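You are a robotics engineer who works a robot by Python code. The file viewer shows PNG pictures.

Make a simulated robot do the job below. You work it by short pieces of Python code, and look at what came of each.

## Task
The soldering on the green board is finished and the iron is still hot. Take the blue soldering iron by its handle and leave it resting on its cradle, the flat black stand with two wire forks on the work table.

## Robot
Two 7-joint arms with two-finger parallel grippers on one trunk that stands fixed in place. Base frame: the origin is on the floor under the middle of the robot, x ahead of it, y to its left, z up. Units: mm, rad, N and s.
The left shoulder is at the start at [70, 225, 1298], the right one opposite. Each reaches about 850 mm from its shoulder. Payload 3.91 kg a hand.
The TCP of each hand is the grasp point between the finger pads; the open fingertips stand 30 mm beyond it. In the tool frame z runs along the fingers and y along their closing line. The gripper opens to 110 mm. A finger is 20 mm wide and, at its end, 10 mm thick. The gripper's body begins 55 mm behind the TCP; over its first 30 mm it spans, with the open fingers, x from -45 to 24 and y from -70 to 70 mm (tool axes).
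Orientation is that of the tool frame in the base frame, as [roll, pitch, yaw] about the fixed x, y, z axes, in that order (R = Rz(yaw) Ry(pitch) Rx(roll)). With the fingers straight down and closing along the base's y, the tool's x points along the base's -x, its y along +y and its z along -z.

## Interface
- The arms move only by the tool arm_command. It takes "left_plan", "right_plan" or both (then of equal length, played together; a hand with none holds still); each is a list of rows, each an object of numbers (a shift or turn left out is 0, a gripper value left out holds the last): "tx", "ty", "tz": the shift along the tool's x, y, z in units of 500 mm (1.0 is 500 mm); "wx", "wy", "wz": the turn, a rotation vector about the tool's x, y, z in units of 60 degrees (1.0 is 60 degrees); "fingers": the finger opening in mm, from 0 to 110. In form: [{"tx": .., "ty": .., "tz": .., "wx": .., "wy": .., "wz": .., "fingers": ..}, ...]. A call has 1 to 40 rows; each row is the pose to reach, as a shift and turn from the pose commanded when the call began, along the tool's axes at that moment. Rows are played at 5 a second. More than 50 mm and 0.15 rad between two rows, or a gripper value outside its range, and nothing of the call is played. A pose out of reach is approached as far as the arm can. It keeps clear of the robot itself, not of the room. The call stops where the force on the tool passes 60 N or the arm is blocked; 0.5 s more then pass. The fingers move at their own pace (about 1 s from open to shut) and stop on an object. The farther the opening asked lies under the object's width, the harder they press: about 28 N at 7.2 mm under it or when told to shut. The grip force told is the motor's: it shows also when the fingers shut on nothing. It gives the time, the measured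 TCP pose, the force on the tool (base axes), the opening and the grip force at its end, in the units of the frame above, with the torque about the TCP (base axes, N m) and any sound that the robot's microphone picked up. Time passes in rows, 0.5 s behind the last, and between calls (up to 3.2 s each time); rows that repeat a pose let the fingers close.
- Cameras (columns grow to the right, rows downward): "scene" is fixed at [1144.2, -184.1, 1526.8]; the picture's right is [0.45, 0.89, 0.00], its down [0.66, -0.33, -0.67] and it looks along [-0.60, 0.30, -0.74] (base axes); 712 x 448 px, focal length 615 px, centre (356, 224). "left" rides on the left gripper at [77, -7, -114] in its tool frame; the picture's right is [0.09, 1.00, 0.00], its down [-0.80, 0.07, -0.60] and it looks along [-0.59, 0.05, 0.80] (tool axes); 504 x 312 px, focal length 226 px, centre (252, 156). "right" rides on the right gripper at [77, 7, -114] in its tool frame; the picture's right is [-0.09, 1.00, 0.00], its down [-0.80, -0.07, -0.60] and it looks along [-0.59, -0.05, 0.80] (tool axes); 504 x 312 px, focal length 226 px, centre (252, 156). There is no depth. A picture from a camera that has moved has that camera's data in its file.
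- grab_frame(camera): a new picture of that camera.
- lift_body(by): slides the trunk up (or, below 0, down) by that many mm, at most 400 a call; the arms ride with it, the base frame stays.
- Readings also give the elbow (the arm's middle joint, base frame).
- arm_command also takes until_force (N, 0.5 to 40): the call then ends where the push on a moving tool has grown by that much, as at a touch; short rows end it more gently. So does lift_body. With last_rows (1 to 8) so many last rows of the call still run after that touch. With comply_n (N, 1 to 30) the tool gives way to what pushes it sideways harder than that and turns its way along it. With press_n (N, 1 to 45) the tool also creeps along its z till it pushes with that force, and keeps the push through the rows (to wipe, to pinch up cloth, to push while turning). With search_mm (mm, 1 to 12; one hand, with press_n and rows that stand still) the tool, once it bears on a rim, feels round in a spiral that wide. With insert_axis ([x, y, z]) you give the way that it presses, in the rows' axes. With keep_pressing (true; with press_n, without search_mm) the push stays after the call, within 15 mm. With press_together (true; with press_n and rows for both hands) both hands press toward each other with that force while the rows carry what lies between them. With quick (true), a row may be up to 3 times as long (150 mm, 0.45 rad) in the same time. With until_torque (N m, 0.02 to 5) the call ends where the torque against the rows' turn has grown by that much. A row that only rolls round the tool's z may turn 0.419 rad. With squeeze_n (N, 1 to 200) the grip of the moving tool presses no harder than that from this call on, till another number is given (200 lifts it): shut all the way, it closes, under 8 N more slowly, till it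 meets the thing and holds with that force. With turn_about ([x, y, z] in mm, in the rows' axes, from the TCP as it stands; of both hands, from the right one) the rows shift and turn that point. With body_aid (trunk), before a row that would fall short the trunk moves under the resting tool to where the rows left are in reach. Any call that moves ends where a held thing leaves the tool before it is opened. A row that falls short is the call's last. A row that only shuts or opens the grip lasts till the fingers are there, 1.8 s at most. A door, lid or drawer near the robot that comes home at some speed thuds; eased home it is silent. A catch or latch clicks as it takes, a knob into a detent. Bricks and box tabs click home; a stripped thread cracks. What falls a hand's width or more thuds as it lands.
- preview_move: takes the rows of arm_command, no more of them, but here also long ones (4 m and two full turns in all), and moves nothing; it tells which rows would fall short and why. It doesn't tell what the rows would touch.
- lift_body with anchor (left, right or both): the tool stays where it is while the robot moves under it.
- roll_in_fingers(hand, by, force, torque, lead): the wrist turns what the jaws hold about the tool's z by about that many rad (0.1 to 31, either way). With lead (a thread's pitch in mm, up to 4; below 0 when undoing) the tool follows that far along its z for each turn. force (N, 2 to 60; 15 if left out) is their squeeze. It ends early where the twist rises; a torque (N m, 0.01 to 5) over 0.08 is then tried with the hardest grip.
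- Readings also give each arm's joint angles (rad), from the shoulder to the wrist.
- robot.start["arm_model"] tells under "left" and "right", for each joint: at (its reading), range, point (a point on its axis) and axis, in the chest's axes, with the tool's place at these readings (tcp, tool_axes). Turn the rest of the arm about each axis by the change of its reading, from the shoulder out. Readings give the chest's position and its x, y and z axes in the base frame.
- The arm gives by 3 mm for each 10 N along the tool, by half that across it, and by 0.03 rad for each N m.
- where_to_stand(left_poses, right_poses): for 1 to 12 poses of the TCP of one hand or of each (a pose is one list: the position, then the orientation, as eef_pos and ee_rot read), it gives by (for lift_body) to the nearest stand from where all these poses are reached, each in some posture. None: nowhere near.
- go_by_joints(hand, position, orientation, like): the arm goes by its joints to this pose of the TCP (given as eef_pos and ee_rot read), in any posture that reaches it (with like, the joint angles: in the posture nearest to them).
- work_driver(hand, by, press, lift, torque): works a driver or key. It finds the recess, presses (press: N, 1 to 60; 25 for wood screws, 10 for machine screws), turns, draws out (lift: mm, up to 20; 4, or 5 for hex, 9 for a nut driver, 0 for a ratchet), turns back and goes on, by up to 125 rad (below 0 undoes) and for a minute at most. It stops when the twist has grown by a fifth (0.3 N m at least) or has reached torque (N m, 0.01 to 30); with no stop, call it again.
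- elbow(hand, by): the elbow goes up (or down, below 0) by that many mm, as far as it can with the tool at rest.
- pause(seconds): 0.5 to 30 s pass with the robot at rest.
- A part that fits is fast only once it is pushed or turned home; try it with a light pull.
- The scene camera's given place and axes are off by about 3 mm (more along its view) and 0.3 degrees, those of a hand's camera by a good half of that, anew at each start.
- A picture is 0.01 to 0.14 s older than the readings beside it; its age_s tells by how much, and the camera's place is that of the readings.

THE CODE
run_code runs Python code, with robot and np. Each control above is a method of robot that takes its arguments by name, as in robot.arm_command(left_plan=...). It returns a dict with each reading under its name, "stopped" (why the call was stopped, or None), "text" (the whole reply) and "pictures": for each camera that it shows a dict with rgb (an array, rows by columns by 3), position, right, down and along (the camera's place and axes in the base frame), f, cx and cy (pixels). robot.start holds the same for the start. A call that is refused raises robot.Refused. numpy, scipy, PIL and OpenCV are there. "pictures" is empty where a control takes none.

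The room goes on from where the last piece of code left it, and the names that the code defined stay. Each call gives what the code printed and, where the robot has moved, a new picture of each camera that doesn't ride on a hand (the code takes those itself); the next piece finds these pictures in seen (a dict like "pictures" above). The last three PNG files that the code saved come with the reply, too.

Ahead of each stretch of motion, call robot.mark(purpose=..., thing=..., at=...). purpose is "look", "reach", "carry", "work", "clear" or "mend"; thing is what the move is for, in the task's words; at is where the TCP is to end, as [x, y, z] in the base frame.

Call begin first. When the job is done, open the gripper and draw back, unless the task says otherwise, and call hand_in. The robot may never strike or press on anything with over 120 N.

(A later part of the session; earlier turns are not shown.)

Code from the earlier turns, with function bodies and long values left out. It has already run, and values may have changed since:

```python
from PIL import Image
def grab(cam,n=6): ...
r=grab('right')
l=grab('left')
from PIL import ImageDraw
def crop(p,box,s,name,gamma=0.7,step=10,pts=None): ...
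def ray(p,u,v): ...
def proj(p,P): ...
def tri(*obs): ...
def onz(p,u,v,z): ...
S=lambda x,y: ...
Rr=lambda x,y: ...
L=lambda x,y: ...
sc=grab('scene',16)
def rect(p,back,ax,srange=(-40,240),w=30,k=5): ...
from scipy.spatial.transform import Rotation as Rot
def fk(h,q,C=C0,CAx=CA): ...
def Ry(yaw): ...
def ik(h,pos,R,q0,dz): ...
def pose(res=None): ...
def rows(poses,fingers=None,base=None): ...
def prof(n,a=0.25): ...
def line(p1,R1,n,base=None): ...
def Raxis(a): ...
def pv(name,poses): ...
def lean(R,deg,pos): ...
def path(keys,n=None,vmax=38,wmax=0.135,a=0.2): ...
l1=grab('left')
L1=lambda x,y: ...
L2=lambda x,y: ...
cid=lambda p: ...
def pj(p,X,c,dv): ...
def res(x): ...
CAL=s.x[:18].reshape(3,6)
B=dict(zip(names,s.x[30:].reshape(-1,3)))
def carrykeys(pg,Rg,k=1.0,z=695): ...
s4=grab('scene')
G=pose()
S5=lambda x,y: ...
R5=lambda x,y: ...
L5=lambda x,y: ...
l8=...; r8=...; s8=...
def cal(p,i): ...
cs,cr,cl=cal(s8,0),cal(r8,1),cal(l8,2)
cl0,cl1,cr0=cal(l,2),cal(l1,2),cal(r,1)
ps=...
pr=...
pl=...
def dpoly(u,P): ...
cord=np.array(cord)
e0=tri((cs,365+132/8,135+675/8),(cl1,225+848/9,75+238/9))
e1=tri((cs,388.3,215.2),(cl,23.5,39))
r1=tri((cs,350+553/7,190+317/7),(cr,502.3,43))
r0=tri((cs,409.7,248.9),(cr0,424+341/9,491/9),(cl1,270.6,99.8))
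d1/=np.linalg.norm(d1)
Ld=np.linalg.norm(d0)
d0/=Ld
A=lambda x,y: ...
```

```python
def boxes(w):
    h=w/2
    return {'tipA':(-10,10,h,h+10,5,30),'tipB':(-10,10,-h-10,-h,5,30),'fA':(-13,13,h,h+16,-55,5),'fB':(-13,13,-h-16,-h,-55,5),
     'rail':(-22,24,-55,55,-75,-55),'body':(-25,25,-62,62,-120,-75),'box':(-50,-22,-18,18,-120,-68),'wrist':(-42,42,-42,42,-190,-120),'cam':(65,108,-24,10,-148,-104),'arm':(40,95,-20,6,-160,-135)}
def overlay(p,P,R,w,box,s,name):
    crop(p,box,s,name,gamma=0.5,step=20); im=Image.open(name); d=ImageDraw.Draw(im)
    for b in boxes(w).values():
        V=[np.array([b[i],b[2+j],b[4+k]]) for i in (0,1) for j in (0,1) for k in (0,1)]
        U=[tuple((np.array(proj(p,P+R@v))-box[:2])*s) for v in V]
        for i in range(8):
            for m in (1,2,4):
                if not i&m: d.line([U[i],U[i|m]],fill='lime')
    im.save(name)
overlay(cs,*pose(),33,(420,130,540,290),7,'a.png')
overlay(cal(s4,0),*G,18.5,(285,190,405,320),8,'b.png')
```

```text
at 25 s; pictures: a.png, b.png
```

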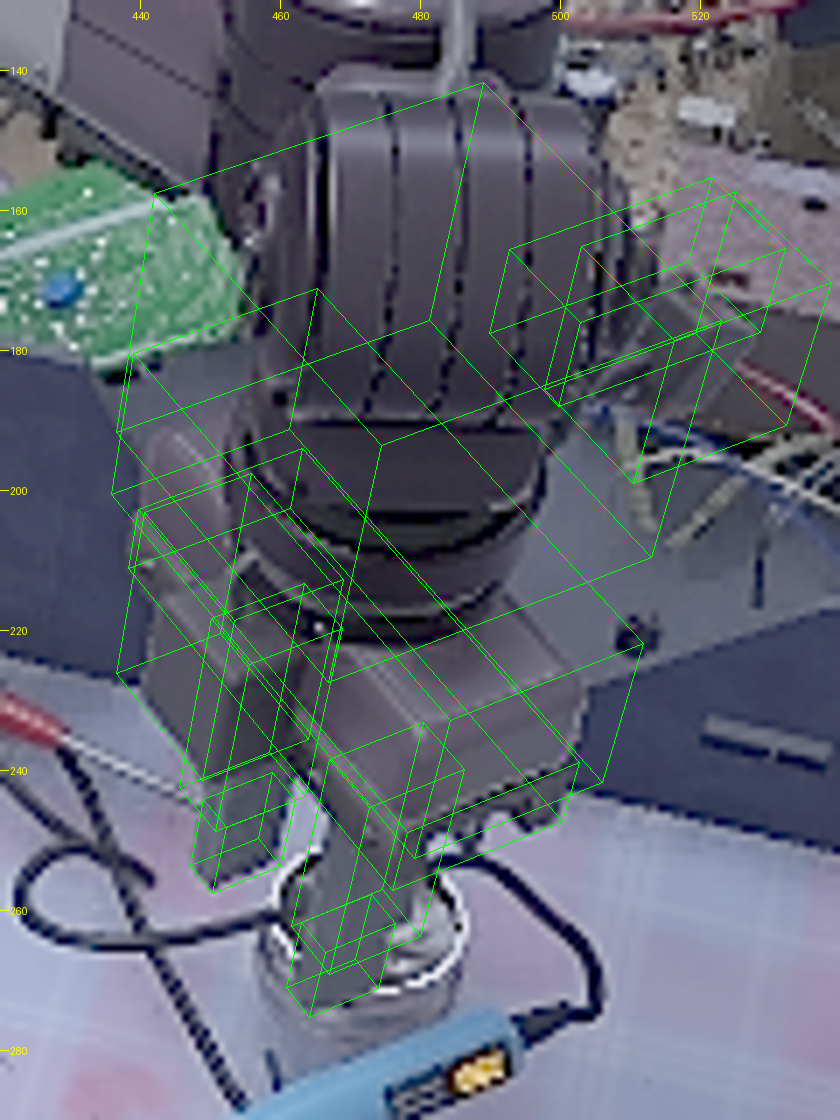

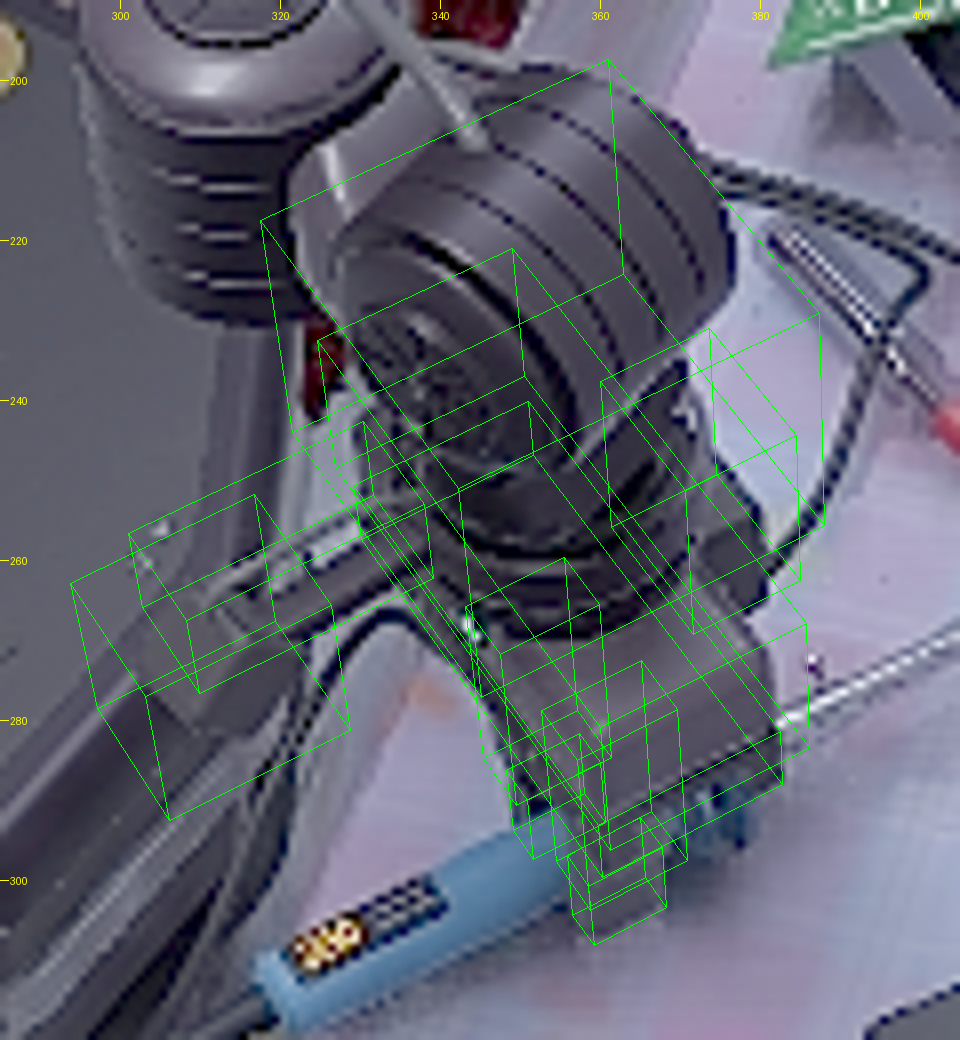

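```python
def boxes(w):
    h=w/2
    return {'tipA':(-10,10,h,h+10,5,30),'tipB':(-10,10,-h-10,-h,5,30),'fA':(-12,12,h,h+16,-55,8),'fB':(-12,12,-h-16,-h,-55,8),
     'rail':(-22,24,-54,54,-114,-55),'box':(-46,-22,-16,16,-116,-68),'wrist':(-34,34,-34,34,-190,-114),'cam':(67,102,-20,6,-145,-105),'arm':(30,95,-18,4,-150,-125)}
def seg(P,st=4):
    P=np.array(P,float); return np.vstack([np.linspace(a,b,max(2,int(np.linalg.norm(b-a)/st))) for a,b in zip(P[:-1],P[1:])])
free=seg([(385,307,574),(397,312,576),(433,308,576),(467,308,568),(486,310,569),(509,312,578),(527,313,588),(540,306,606),(543,290,624),(543,274,635),(549,261,636),(560,253,640),(573,255,643),(585,264,647),(592,277,651),(596,309,647),(596,360,642),(603,390,630),(625,402,612),(636,392,609)])
top=seg([(410,326,688),(431,347,688),(466,379,605),(535,450,605),(570,485,650),(615,530,690)])
wall=np.vstack([seg([t,(t[0],t[1],560)],6) for t in top])
green=np.vstack([seg([(344,284,594),(446,385,697)])+np.array([-.707,.707,0])*k for k in range(0,100,6)])
tin=np.array([(572+28*np.cos(a),363+28*np.sin(a),z) for a in np.arange(0,6.3,.15) for z in (570,590)])
iron=np.vstack([seg([(636+dx,135,610+dz),(636+dx,390,610+dz)]) for dx,dz in ((-20,12),(0,20))])
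OB={'cord':free,'wall':wall,'green':green,'tin':tin,'iron':iron}
def clear(P,R,w=0):
    Bx=np.array(list(boxes(w).values()),float); out={}
    for k,X in OB.items():
        q=(X-P)@R; d=np.maximum(np.maximum(Bx[:,None,0::2]-q,q-Bx[:,None,1::2]),0); out[k]=round(float(np.linalg.norm(d,axis=2).min()),1)
    return out
E=e1[0]; n1=np.array([-d1[1],d1[0],0])
resu=[]
for s_c in (135,150):
  c0=E+s_c*d1+17*n1; c0[2]=563
  c1=np.array([E[0]+s_c*0.97,335,563.])
  for yaw in range(30,330,15):
    for tl in (0,10,15,20,25,30):
      for ta in (range(-135,46,15) if tl else [0]):
        u=np.array([np.cos(np.radians(ta)),np.sin(np.radians(ta)),0])
        R=Rot.from_rotvec(np.cross([0,0,1],u)*np.radians(tl)).as_matrix()@Ry(yaw)
        cl_=[clear(c-30*R[:,2],R) for c in (c0,c1)]
        m={k:min(c[k] for c in cl_) for k in OB}
        resu.append((min(m['cord']+3,m['wall']+5,m['green']-3,m['tin']+10,m['iron']-10),s_c,yaw,tl,ta,m))
resu.sort(key=lambda x:-x[0])
seen_y={}
for x in resu:
    if seen_y.setdefault((x[1],x[2]),0)<2 and x[0]>12: print(x); seen_y[x[1],x[2]]+=1
```

```text
(14.9, 135, 135, 25, 45, {'cord': 12.4, 'wall': 9.9, 'green': 22.5, 'tin': 10.1, 'iron': 30.8})
(14.9, 135, 315, 20, 45, {'cord': 11.9, 'wall': 9.9, 'green': 19.0, 'tin': 13.2, 'iron': 35.6})
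(14.9, 135, 315, 25, 45, {'cord': 12.0, 'wall': 9.9, 'green': 24.0, 'tin': 10.1, 'iron': 29.4})
(14.100000000000001, 135, 135, 20, 45, {'cord': 11.9, 'wall': 9.9, 'green': 17.1, 'tin': 13.2, 'iron': 37.0})
(12.1, 150, 180, 15, 30, {'cord': 9.1, 'wall': 8.4, 'green': 15.7, 'tin': 5.4, 'iron': 36.8})
at 25 s; pictures: none, as the robot has not moved
```

```python
def Rt(yaw,tl,ta):
    u=np.array([np.cos(np.radians(ta)),np.sin(np.radians(ta)),0])
    return Rot.from_rotvec(np.cross([0,0,1],u)*np.radians(tl)).as_matrix()@Ry(yaw)
resu=[]
for s_c in (115,125,135,145):
  c0=E+s_c*d1+9*n1; c0[2]=565
  c1=np.array([E[0]+s_c*0.97,322,565.])
  for w in (80,95,110):
   for yaw in range(150,226,15):
    for tl in (0,8,16):
      for ta in (range(-180,180,45) if tl else [0]):
        R=Rt(yaw,tl,ta)
        if R[2,1]>0.02: continue
        cl_=[clear(c-R@[0,w/2,30],R,w) for c in (c0,c1)]
        m={k:min(c[k] for c in cl_) for k in OB}
        resu.append((min(m['cord']+15,m['wall']+3,m['green']-8,m['tin']+10,m['iron']-10),s_c,w,yaw,tl,ta,m))
resu.sort(key=lambda x:-x[0])
for x in resu[:12]: print(x)
print()
for x in [x for x in resu if x[4]==0][:14]: print(x)
```

```text
(21.9, 145, 80, 165, 16, 0, {'cord': 7.6, 'wall': 18.9, 'green': 38.4, 'tin': 14.9, 'iron': 44.9})
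(21.9, 145, 95, 165, 16, 0, {'cord': 7.6, 'wall': 18.9, 'green': 43.9, 'tin': 14.9, 'iron': 46.7})
(21.9, 145, 110, 165, 16, 0, {'cord': 7.6, 'wall': 18.9, 'green': 49.5, 'tin': 14.9, 'iron': 48.6})
(20.7, 145, 110, 150, 16, 0, {'cord': 5.7, 'wall': 20.5, 'green': 32.7, 'tin': 16.2, 'iron': 61.8})
(19.6, 145, 95, 150, 16, 0, {'cord': 5.7, 'wall': 20.5, 'green': 27.6, 'tin': 16.2, 'iron': 58.0})
(19.5, 145, 80, 165, 8, 0, {'cord': 6.7, 'wall': 16.5, 'green': 33.2, 'tin': 18.4, 'iron': 59.5})
(19.5, 145, 95, 165, 8, 0, {'cord': 6.7, 'wall': 16.5, 'green': 38.4, 'tin': 18.4, 'iron': 61.3})
(19.5, 145, 110, 165, 8, 0, {'cord': 6.7, 'wall': 16.5, 'green': 43.6, 'tin': 18.4, 'iron': 63.0})
(19.2, 135, 95, 150, 8, 0, {'cord': 4.2, 'wall': 16.5, 'green': 29.8, 'tin': 26.6, 'iron': 79.4})
(19.2, 135, 110, 150, 8, 0, {'cord': 4.2, 'wall': 16.5, 'green': 34.7, 'tin': 26.6, 'iron': 82.2})
(19.1, 135, 80, 165, 16, 0, {'cord': 6.2, 'wall': 16.1, 'green': 41.9, 'tin': 22.2, 'iron': 53.0})
(19.1, 135, 95, 165, 16, 0, {'cord': 6.2, 'wall': 16.1, 'green': 47.4, 'tin': 22.2, 'iron': 54.9})

(15.8, 145, 110, 180, 0, 0, {'cord': 9.0, 'wall': 12.8, 'green': 34.6, 'tin': 22.6, 'iron': 67.7})
(15.7, 135, 110, 150, 0, 0, {'cord': 5.0, 'wall': 12.7, 'green': 25.5, 'tin': 29.6, 'iron': 91.2})
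(15.5, 145, 80, 195, 0, 0, {'cord': 7.8, 'wall': 12.5, 'green': 27.7, 'tin': 25.4, 'iron': 57.9})
(15.5, 145, 95, 195, 0, 0, {'cord': 7.8, 'wall': 12.5, 'green': 33.3, 'tin': 25.4, 'iron': 56.6})
(15.5, 145, 110, 195, 0, 0, {'cord': 7.8, 'wall': 12.5, 'green': 39.5, 'tin': 25.4, 'iron': 55.3})
(15.4, 145, 95, 180, 0, 0, {'cord': 9.0, 'wall': 12.4, 'green': 30.5, 'tin': 22.6, 'iron': 67.7})
(15.0, 135, 80, 225, 0, 0, {'cord': 0.0, 'wall': 13.6, 'green': 34.0, 'tin': 26.7, 'iron': 33.2})
(15.0, 135, 95, 150, 0, 0, {'cord': 5.0, 'wall': 12.0, 'green': 24.2, 'tin': 29.6, 'iron': 91.2})
(15.0, 145, 80, 165, 0, 0, {'cord': 5.9, 'wall': 12.0, 'green': 27.0, 'tin': 21.3, 'iron': 74.0})
(15.0, 145, 80, 180, 0, 0, {'cord': 9.0, 'wall': 12.0, 'green': 27.9, 'tin': 22.6, 'iron': 67.7})
(15.0, 145, 80, 210, 0, 0, {'cord': 0.0, 'wall': 13.8, 'green': 31.0, 'tin': 28.9, 'iron': 41.5})
(15.0, 145, 95, 150, 0, 0, {'cord': 3.0, 'wall': 12.0, 'green': 23.5, 'tin': 22.1, 'iron': 81.5})
(15.0, 145, 95, 165, 0, 0, {'cord': 5.9, 'wall': 12.0, 'green': 30.7, 'tin': 21.3, 'iron': 75.6})
(15.0, 145, 95, 210, 0, 0, {'cord': 0.0, 'wall': 13.8, 'green': 38.2, 'tin': 28.9, 'iron': 34.0})
at 25 s; pictures: none, as the robot has not moved
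```

```python
resu=[]
for s_c in (140,147):
  c0=E+s_c*d1+9*n1; c0[2]=565
  c1=np.array([E[0]+s_c*0.96,330,565.])
  for w in (80,100):
   for yaw in (0,10,20,30):
    for tl,ta in ((0,0),(6,-45),(6,0),(6,-90),(6,180)):
        R=Rt(yaw,tl,ta)
        cl_=[clear(c-R@[0,-w/2,30],R,w) for c in (c0,(c0+c1)/2,c1)]
        m={k:min(c[k] for c in cl_) for k in OB}
        if s_c==147 and tl==0 or (w==100 and s_c==147 and ta==0): print(s_c,w,yaw,tl,ta,m,[c['cord'] for c in cl_],(c0+R@[0,w,0]).round())
W=100; Rm=Ry(15)
c0=E+145*d1+9*n1; c0[2]=565; pm=c0-Rm@[0,-W/2,30]; print(pm)
mk=[pose(),([570,298,716],Ry(52)),(pm+[8,-2,100],Ry(20)),(pm+[0,0,55],Rm)]
mp=path(mk,a=0.25); print(len(mp))
for p,R in mp: print(p.round(),clear(p,R,W))
print(robot.preview_move(left_plan=rows(mp+[(pm,Rm),(pm+[14,-36,0],Rm),(pm+[10,-30,100],Rm)],W))['text'])
```

```text
147 80 0 0 0 {'cord': 15.2, 'wall': 13.3, 'green': 31.4, 'tin': 18.7, 'iron': 72.1} [24.7, 18.7, 15.2] [499. 286. 565.]
147 80 10 0 0 {'cord': 10.0, 'wall': 13.0, 'green': 30.3, 'tin': 20.8, 'iron': 65.7} [15.7, 10.0, 10.2] [513. 287. 565.]
147 80 20 0 0 {'cord': 0.0, 'wall': 13.4, 'green': 30.7, 'tin': 23.3, 'iron': 52.7} [0.1, 0.0, 0.0] [526. 290. 565.]
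147 80 30 0 0 {'cord': 0.0, 'wall': 14.4, 'green': 32.5, 'tin': 24.5, 'iron': 41.0} [0.0, 0.0, 0.0] [539. 296. 565.]
147 100 0 0 0 {'cord': 15.2, 'wall': 13.3, 'green': 34.5, 'tin': 18.7, 'iron': 72.1} [25.1, 18.7, 15.2] [499. 266. 565.]
147 100 0 6 0 {'cord': 10.4, 'wall': 15.0, 'green': 47.0, 'tin': 16.2, 'iron': 58.7} [16.5, 12.3, 10.4] [499. 266. 565.]
147 100 10 0 0 {'cord': 11.3, 'wall': 13.0, 'green': 36.1, 'tin': 20.8, 'iron': 64.2} [15.4, 13.5, 11.3] [516. 267. 565.]
147 100 10 6 0 {'cord': 5.3, 'wall': 14.9, 'green': 48.1, 'tin': 18.2, 'iron': 54.3} [8.8, 5.8, 5.3] [516. 267. 563.]
147 100 20 0 0 {'cord': 0.0, 'wall': 13.4, 'green': 38.6, 'tin': 23.3, 'iron': 48.4} [0.0, 0.9, 7.8] [533. 272. 565.]
147 100 20 6 0 {'cord': 0.0, 'wall': 15.2, 'green': 50.1, 'tin': 20.7, 'iron': 39.1} [0.0, 0.0, 1.5] [533. 272. 561.]
147 100 30 0 0 {'cord': 0.0, 'wall': 14.4, 'green': 41.8, 'tin': 24.5, 'iron': 31.0} [0.0, 0.0, 3.7] [549. 279. 565.]
147 100 30 6 0 {'cord': 0.0, 'wall': 16.1, 'green': 52.8, 'tin': 22.1, 'iron': 24.6} [2.1, 0.0, 0.0] [549. 279. 560.]
[510.08569525 316.2303549  595.        ]
14
[632. 278. 732.] {'cord': 52.4, 'wall': 151.1, 'green': 155.3, 'tin': 121.5, 'iron': 86.0}
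[627. 280. 731.] {'cord': 52.7, 'wall': 144.5, 'green': 148.0, 'tin': 118.6, 'iron': 81.8}
[617. 283. 729.] {'cord': 54.9, 'wall': 134.0, 'green': 136.2, 'tin': 114.1, 'iron': 75.1}
[604. 287. 726.] {'cord': 60.5, 'wall': 121.0, 'green': 121.3, 'tin': 108.9, 'iron': 67.5}
[591. 291. 723.] {'cord': 60.3, 'wall': 106.5, 'green': 107.4, 'tin': 104.3, 'iron': 62.6}
[579. 295. 719.] {'cord': 47.9, 'wall': 92.7, 'green': 95.4, 'tin': 100.2, 'iron': 58.9}
[567. 299. 715.] {'cord': 38.2, 'wall': 81.2, 'green': 83.0, 'tin': 96.6, 'iron': 57.5}
[556. 303. 712.] {'cord': 31.9, 'wall': 70.7, 'green': 70.4, 'tin': 94.1, 'iron': 61.5}
[543. 307. 709.] {'cord': 30.8, 'wall': 61.4, 'green': 58.8, 'tin': 92.0, 'iron': 64.6}
[531. 311. 705.] {'cord': 32.0, 'wall': 53.0, 'green': 48.6, 'tin': 89.1, 'iron': 71.7}
[518. 314. 695.] {'cord': 28.4, 'wall': 44.3, 'green': 40.5, 'tin': 82.5, 'iron': 80.2}
[513. 316. 671.] {'cord': 9.3, 'wall': 32.2, 'green': 37.4, 'tin': 62.6, 'iron': 78.7}
[511. 316. 655.] {'cord': 9.9, 'wall': 25.7, 'green': 36.5, 'tin': 51.2, 'iron': 79.7}
[510. 316. 650.] {'cord': 10.9, 'wall': 23.7, 'green': 36.3, 'tin': 48.0, 'iron': 79.8}
every row is in reach
at 25 s; pictures: scene
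```

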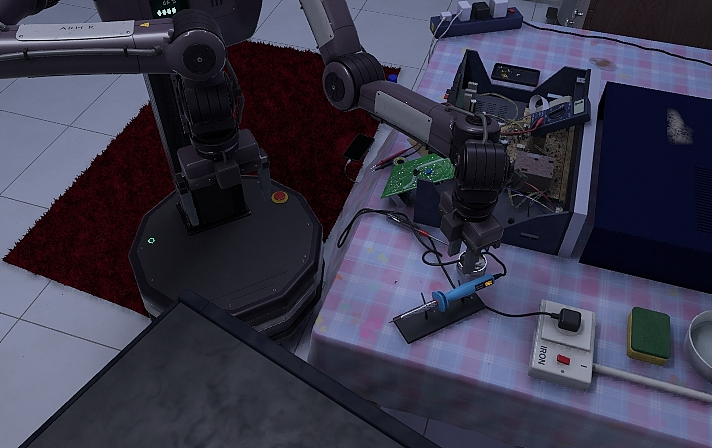

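```python
Rm=Ry(0); pm=np.array([493,315,596.])
mk=[pose(),([566,297,718],Ry(48)),(pm+[10,-2,100],Ry(6)),(pm+[0,0,55],Rm)]
mp=path(mk,a=0.25)
cc=[clear(p,R,W) for p,R in mp]; m={k:min(c[k] for c in cc) for k in OB}; print(len(mp),m,clear(pm,Rm,W),clear(pm+[3,-34,0],Rm,W))
t=robot.preview_move(left_plan=rows(mp+[(pm,Rm),(pm+[3,-36,0],Rm),(pm+[0,-30,100],Rm)],W))['text']; print(t)
if 'every row' in t and min(m.values())>15:
    robot.mark(purpose='mend',thing='screwdriver shifted during the carry',at=mp[-1][0].round().tolist())
    last=robot.arm_command(left_plan=rows(mp,W)); print(last['text'])
    l9=grab('left'); crop(cal(l9,2),(0,0,504,230),3,'l.png',step=20,pts=[E+s*d1 for s in (0,40,100,160)]+[pm+[x,50,-30] for x in (-10,10)])
    s9=grab('scene'); crop(s9,(350,130,530,350),5,'sc.png',step=20)
    r9=grab('right'); crop(r9,(304,0,504,190),6,'r.png',step=20)
```

```text
17 {'cord': 35.3, 'wall': 21.9, 'green': 31.0, 'tin': 51.4, 'iron': 60.8} {'cord': 30.5, 'wall': 9.4, 'green': 29.7, 'tin': 39.1, 'iron': 81.7} {'cord': 19.2, 'wall': 35.8, 'green': 55.2, 'tin': 38.1, 'iron': 80.5}
every row is in reach
time_s: 29.1
left_eef_pos: [492.7, 315.3, 650.2]
left_ee_rot: [-3.137, -0.002, 0.0]
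left_wrist_force: [-0.3, -0.3, -0.2]
left_ft_torque: [-0.02, 0.01, 0.04]
left_grip_width: 100.2
left_grip_force: 0.0
left_joint angles: [0.291, -0.098, 0.543, 1.508, -1.112, -1.833, -2.553]
left_elbow: [173.0, 203.9, 802.6]
right_eef_pos: [439.4, -51.6, 839.5]
right_ee_rot: [-3.139, -0.002, -3.141]
right_wrist_force: [-0.1, 0.3, 0.6]
right_ft_torque: [0.0, 0.0, 0.01]
right_grip_width: 110.1
right_grip_force: 0.1
right_joint angles: [1.728, 0.443, -1.693, 1.85, -1.471, 0.11, 2.976]
right_elbow: [346.3, -335.4, 1129.0]
left joints allow a turn about the tool's z of: [0.698, -2.793]
trunk travel left (down, up): [-583.0, 357.0]
chest position: [15.0, 9.4, 1091.8]
chest axes: [[0.9999, -0.0001, -0.0142], [0.0, 1.0, -0.0087], [0.0142, 0.0087, 0.9999]]
at 29 s; pictures: scene, l.png, sc.png, r.png
```

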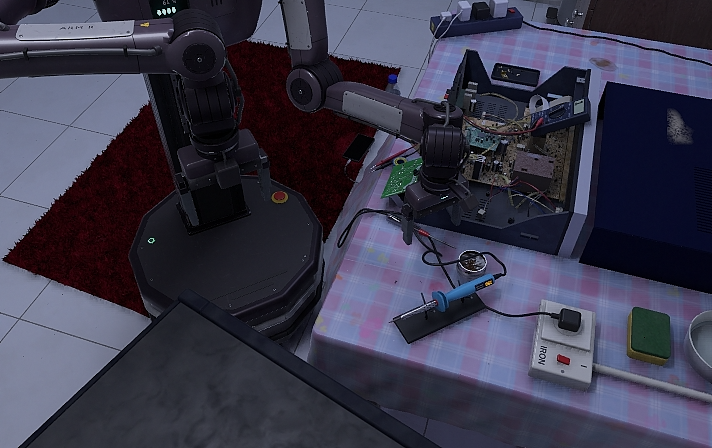

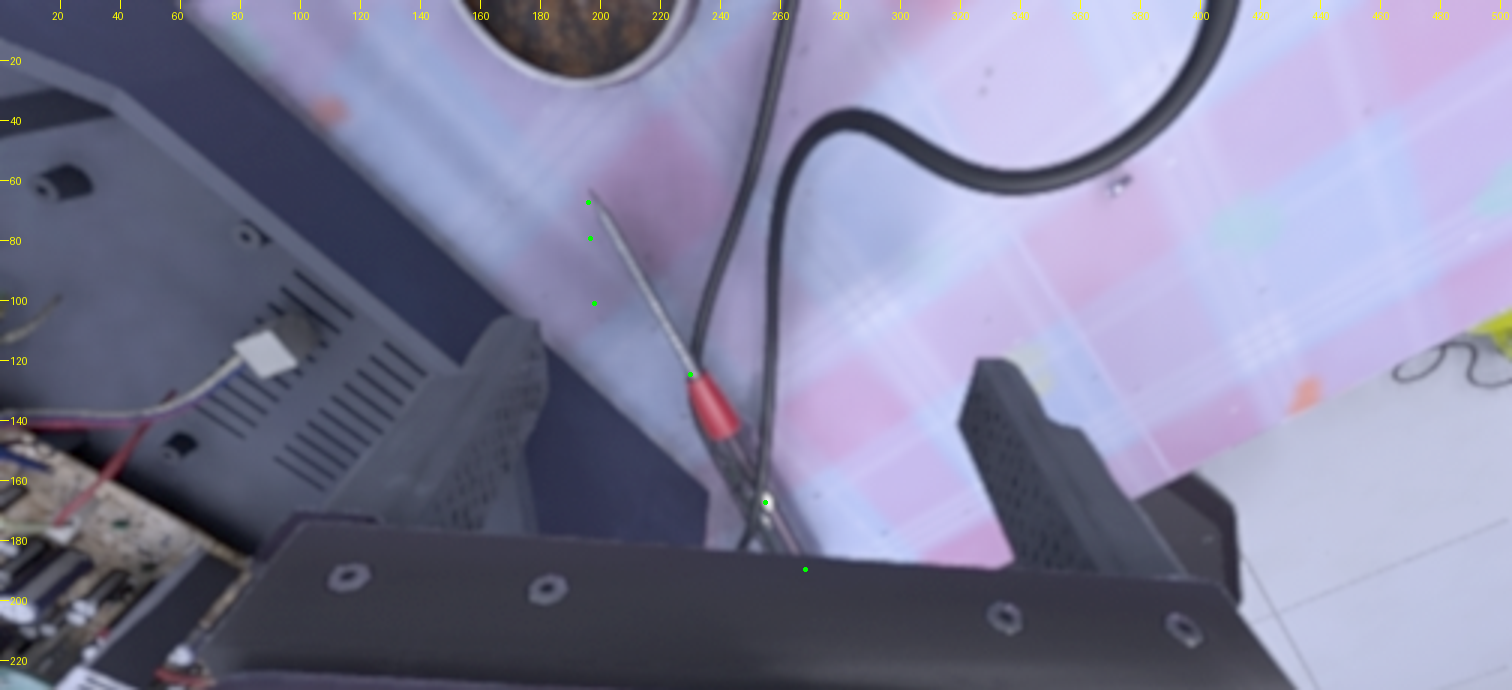

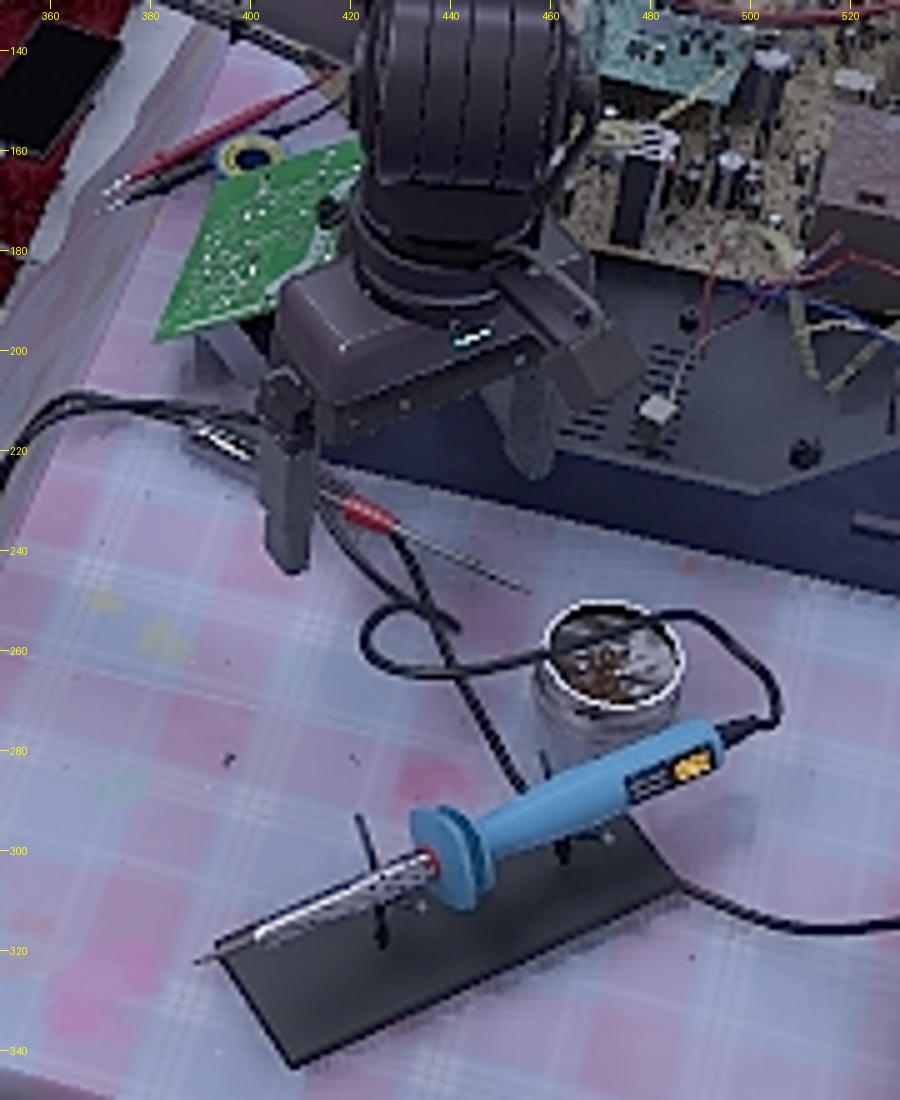

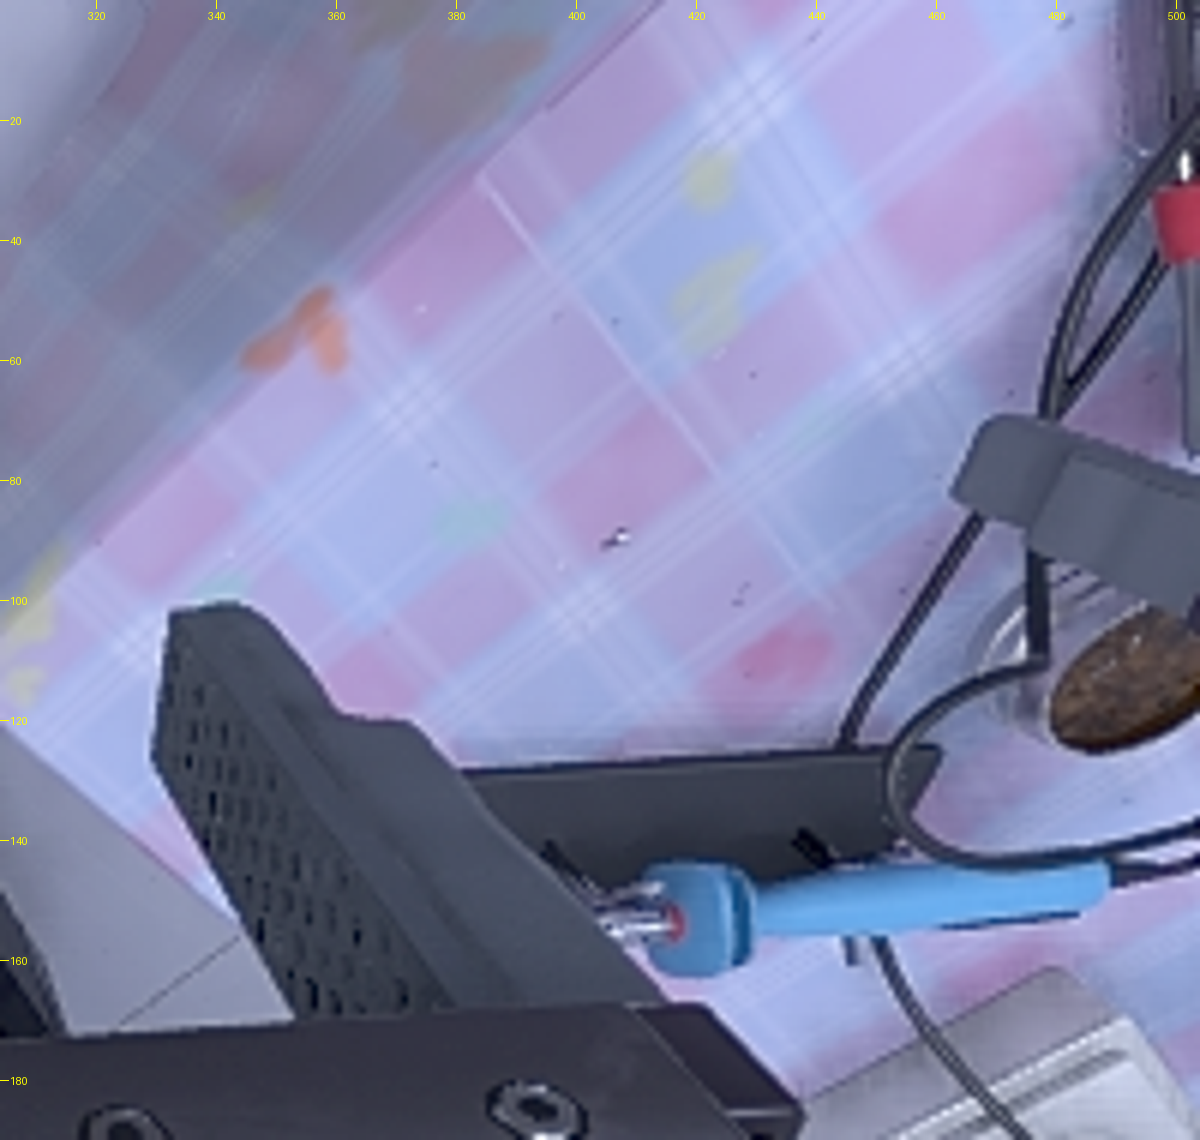

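```python
tp,e=tri((cal(s9,0),350+531/5,130+593/5),(cal(l9,2),590/3,190/3)); print(tp,e)
if tp[2]>568:
    p0,R0=pose()
    pts_=[p for p,_ in line([495,314,595],Rm,9)]+[np.array([495+5*s,314-33*s,595.]) for s in prof(9)]
    robot.mark(purpose='mend',thing='screwdriver shifted during the carry',at=pts_[-1].round().tolist())
    last=robot.arm_command(left_plan=rows([(p,Rm) for p in pts_]),until_force=4); print(last['text'])
    l10=grab('left'); crop(cal(l10,2),(0,0,504,230),3,'l.png',step=20,pts=[e0[0]+s*d0 for s in (0,40,100,164)])
    s10=grab('scene'); crop(s10,(350,170,530,350),6,'sc.png',step=20)
    r10=grab('right'); crop(r10,(304,0,504,190),6,'r.png',step=20)
```

```text
[517.3 363.8 568.5] [[-0.0, 0.0], [0.0, 0.0]]
time_s: 33.7
left_eef_pos: [499.8, 278.9, 595.9]
left_ee_rot: [3.139, 0.003, 0.002]
left_wrist_force: [0.2, 0.1, 0.3]
left_ft_torque: [0.04, -0.01, 0.0]
left_grip_width: 100.2
left_grip_force: 0.1
left_joint angles: [0.241, 0.049, 0.281, 1.354, -1.028, -1.595, -2.396]
left_elbow: [162.6, 246.1, 802.3]
right_eef_pos: [439.5, -51.6, 839.5]
right_ee_rot: [-3.139, -0.002, -3.141]
right_wrist_force: [-0.1, 0.2, 1.0]
right_ft_torque: [0.03, -0.04, 0.03]
right_grip_width: 110.1
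right_grip_force: 0.1
right_joint angles: [1.73, 0.443, -1.693, 1.85, -1.471, 0.112, 2.976]
right_elbow: [346.3, -335.4, 1129.0]
left joints allow a turn about the tool's z of: [1.047, -6.283]
trunk travel left (down, up): [-583.0, 357.0]
chest position: [15.0, 9.5, 1091.8]
chest axes: [[0.9999, -0.0001, -0.0143], [0.0, 1.0, -0.0087], [0.0143, 0.0087, 0.9999]]
at 34 s; pictures: scene, l.png, sc.png, r.png
```

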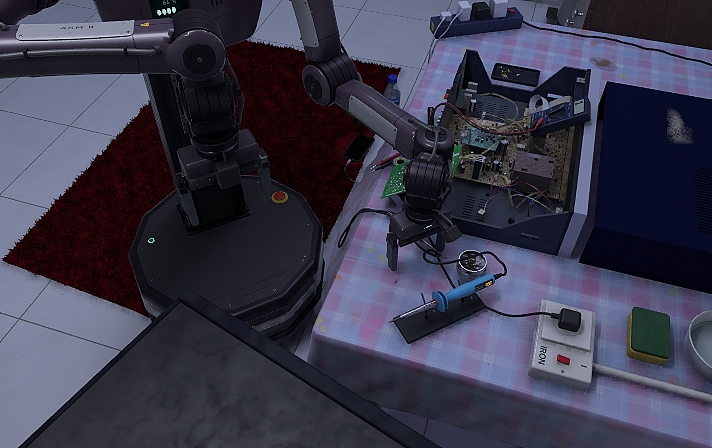

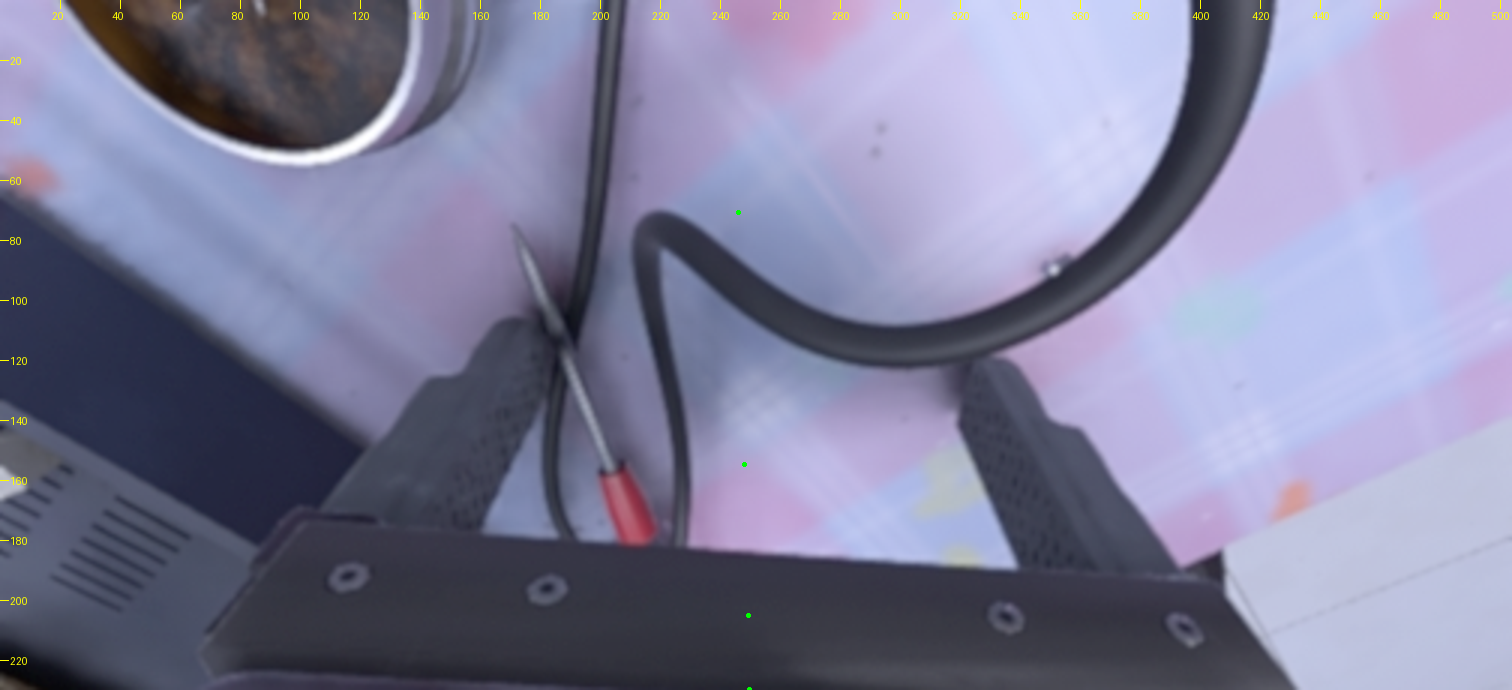

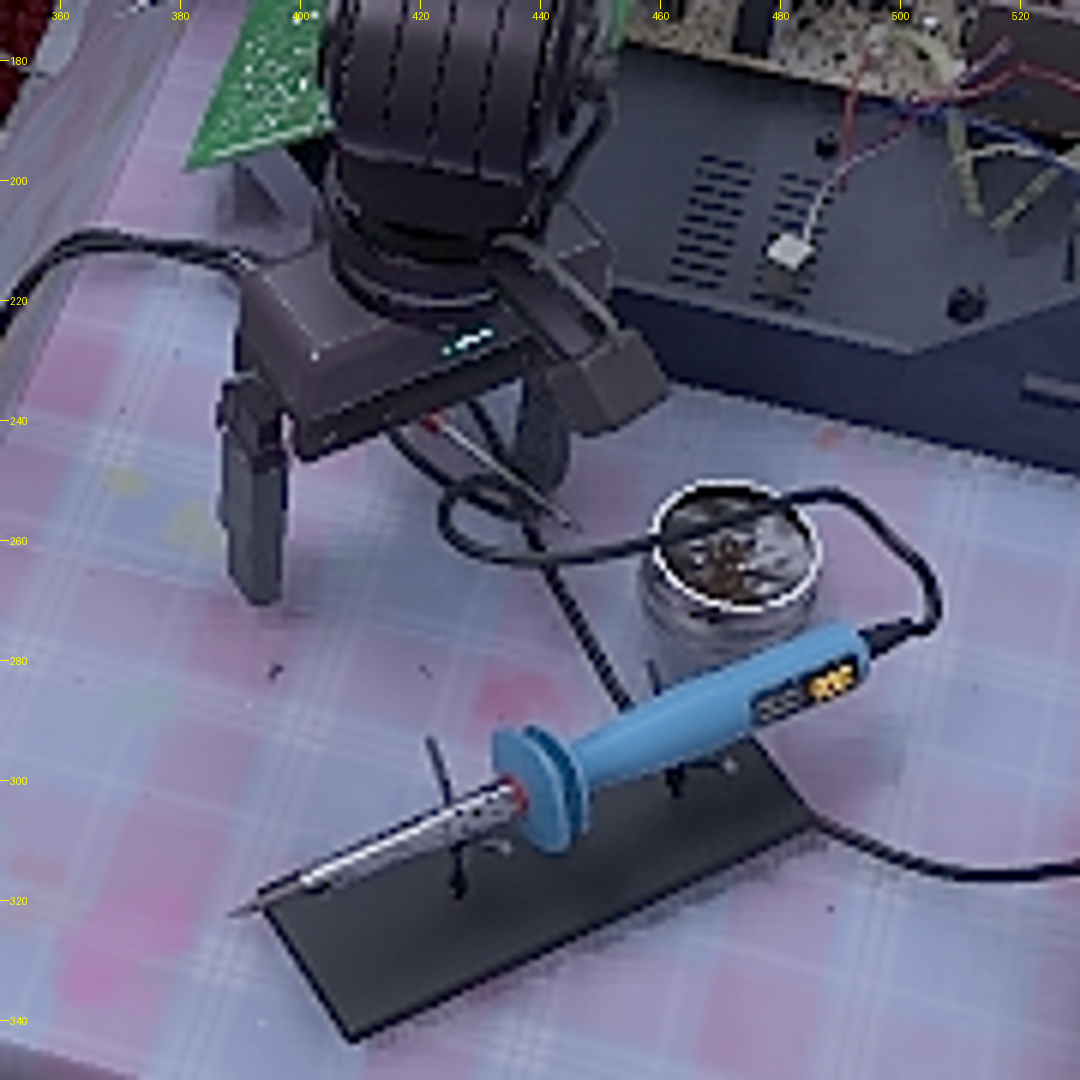

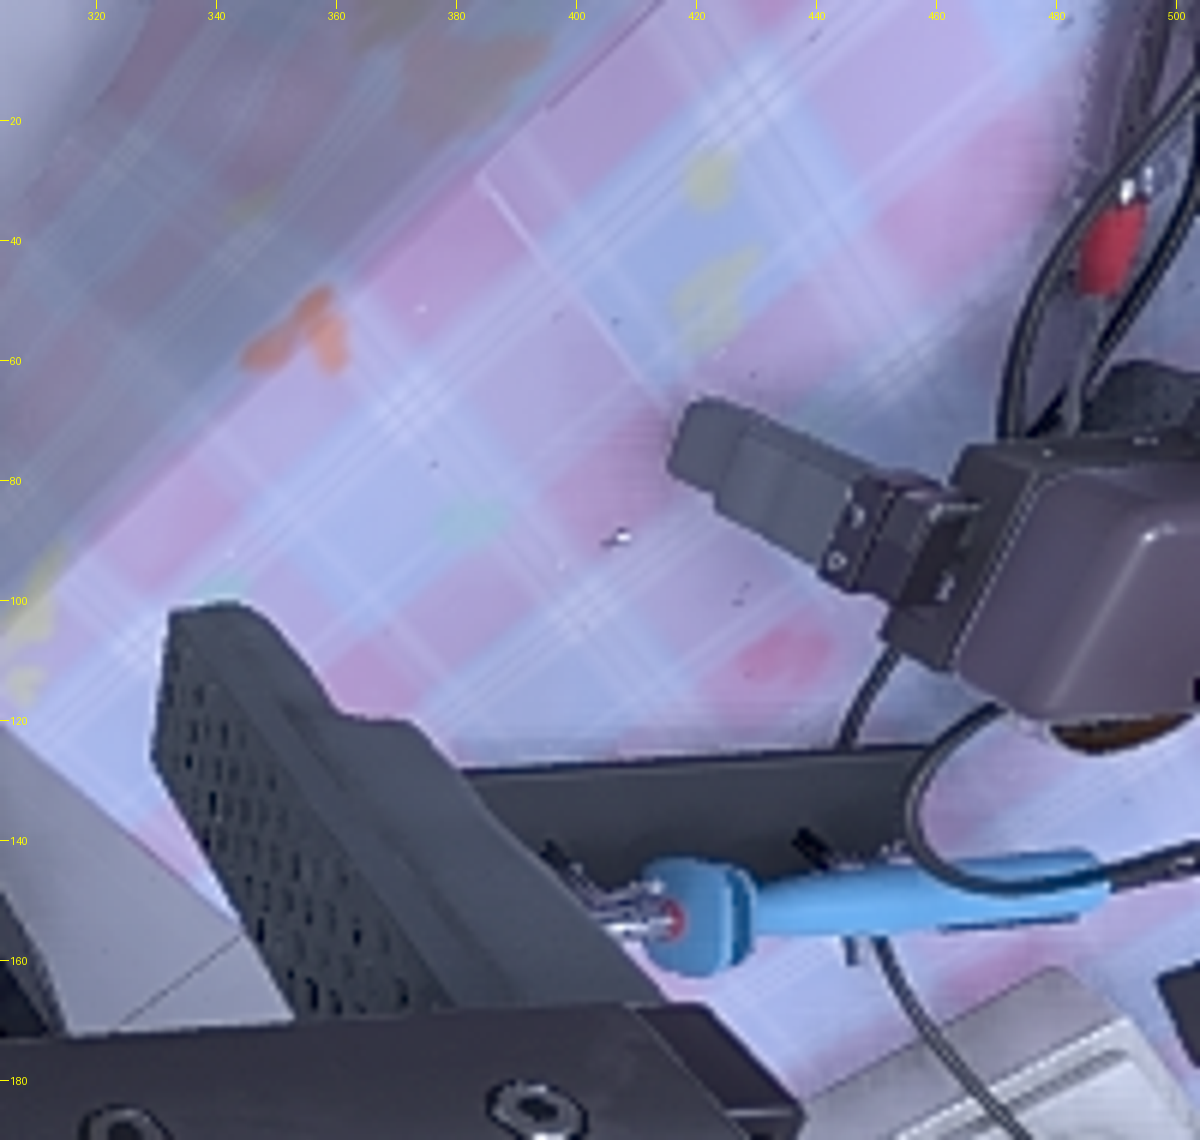

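```python
c_s,c_l,c_r=cal(s10,0),cal(l10,2),cal(r10,1)
tp,e=tri((c_s,350+581/6,170+531/6),(c_l,513/3,224/3)); re_,e2=tri((c_s,350+437/6,170+424/6),(c_l,614/3,467/3),(c_r,304+1100/6,294/6))
dd=(tp-re_)/np.linalg.norm(tp-re_)
print(tp,e,re_,e2,'angle',np.degrees(np.arccos(dd@d0)))
off={s:np.linalg.norm(re_+(s-101)*dd-e0[0]-s*d0).round(1) for s in (0,50,82,101,164)}; print(off)
p0,R0=pose()
wk=path([(p0,R0),(p0+[-2,3,30],R0),(p0+[-6,0,95],R0)],n=6,a=0.3)
for p,R in wk: print(p.round(),clear(p,R,W))
t=robot.preview_move(left_plan=rows(wk))['text']; print(t)
if 'every row' in t and off[101]<42:
    robot.mark(purpose='clear',thing='hand clear of the soldering iron and screwdriver',at=wk[-1][0].round().tolist())
    last=robot.arm_command(left_plan=rows(wk)); print(last['text'])
    l11=grab('left'); crop(cal(l11,2),(0,0,504,230),3,'l.png',step=20,pts=[e0[0]+s*d0 for s in (0,40,100,164)])
    s11=grab('scene'); crop(s11,(350,190,530,350),7,'sc.png',step=20)
    r11=grab('right'); crop(r11,(304,0,504,190),6,'r.png',step=20)
```

```text
[532.5 330.5 571.8] [[-0.3, 0.0], [-0.8, -0.6]] [468.8 314.2 568.5] [[0.1, 0.1], [-1.8, 2.0], [-1.9, 0.6]] angle 8.722552067231806
{0: np.float64(20.4), 50: np.float64(27.9), 82: np.float64(32.7), 101: np.float64(35.6), 164: np.float64(45.1)}
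[499. 280. 602.] {'cord': 17.8, 'wall': 38.8, 'green': 58.4, 'tin': 35.4, 'iron': 84.1}
[498. 282. 621.] {'cord': 22.6, 'wall': 36.6, 'green': 56.2, 'tin': 39.5, 'iron': 101.8}
[497. 282. 643.] {'cord': 37.3, 'wall': 36.6, 'green': 53.6, 'tin': 47.0, 'iron': 108.1}
[495. 281. 666.] {'cord': 52.3, 'wall': 39.7, 'green': 53.0, 'tin': 62.5, 'iron': 111.6}
[494. 280. 685.] {'cord': 57.9, 'wall': 43.2, 'green': 53.3, 'tin': 78.1, 'iron': 116.5}
[494. 279. 691.] {'cord': 60.8, 'wall': 44.3, 'green': 53.6, 'tin': 83.6, 'iron': 118.8}
every row is in reach
time_s: 35.9
left_eef_pos: [493.6, 281.1, 689.6]
left_ee_rot: [3.139, 0.001, 0.002]
left_wrist_force: [0.1, -0.1, 0.8]
left_ft_torque: [-0.02, -0.02, 0.0]
left_grip_width: 100.2
left_grip_force: 0.1
left_joint angles: [0.253, -0.169, 0.428, 1.67, -0.808, -1.927, -2.752]
left_elbow: [163.8, 182.7, 804.8]
right_eef_pos: [439.6, -51.6, 839.5]
right_ee_rot: [-3.139, -0.002, -3.141]
right_wrist_force: [1.0, -0.3, -0.9]
right_ft_torque: [-0.01, 0.02, -0.02]
right_grip_width: 110.1
right_grip_force: 0.0
right_joint angles: [1.73, 0.442, -1.693, 1.85, -1.471, 0.112, 2.976]
right_elbow: [347.8, -333.1, 1130.1]
left joints allow a turn about the tool's z of: [0.0, -2.618]
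trunk travel left (down, up): [-583.0, 357.0]
chest position: [15.1, 9.2, 1091.6]
chest axes: [[0.9999, -0.0001, -0.0143], [0.0, 1.0, -0.0085], [0.0143, 0.0085, 0.9999]]
at 36 s; pictures: scene, l.png, sc.png, r.png
```

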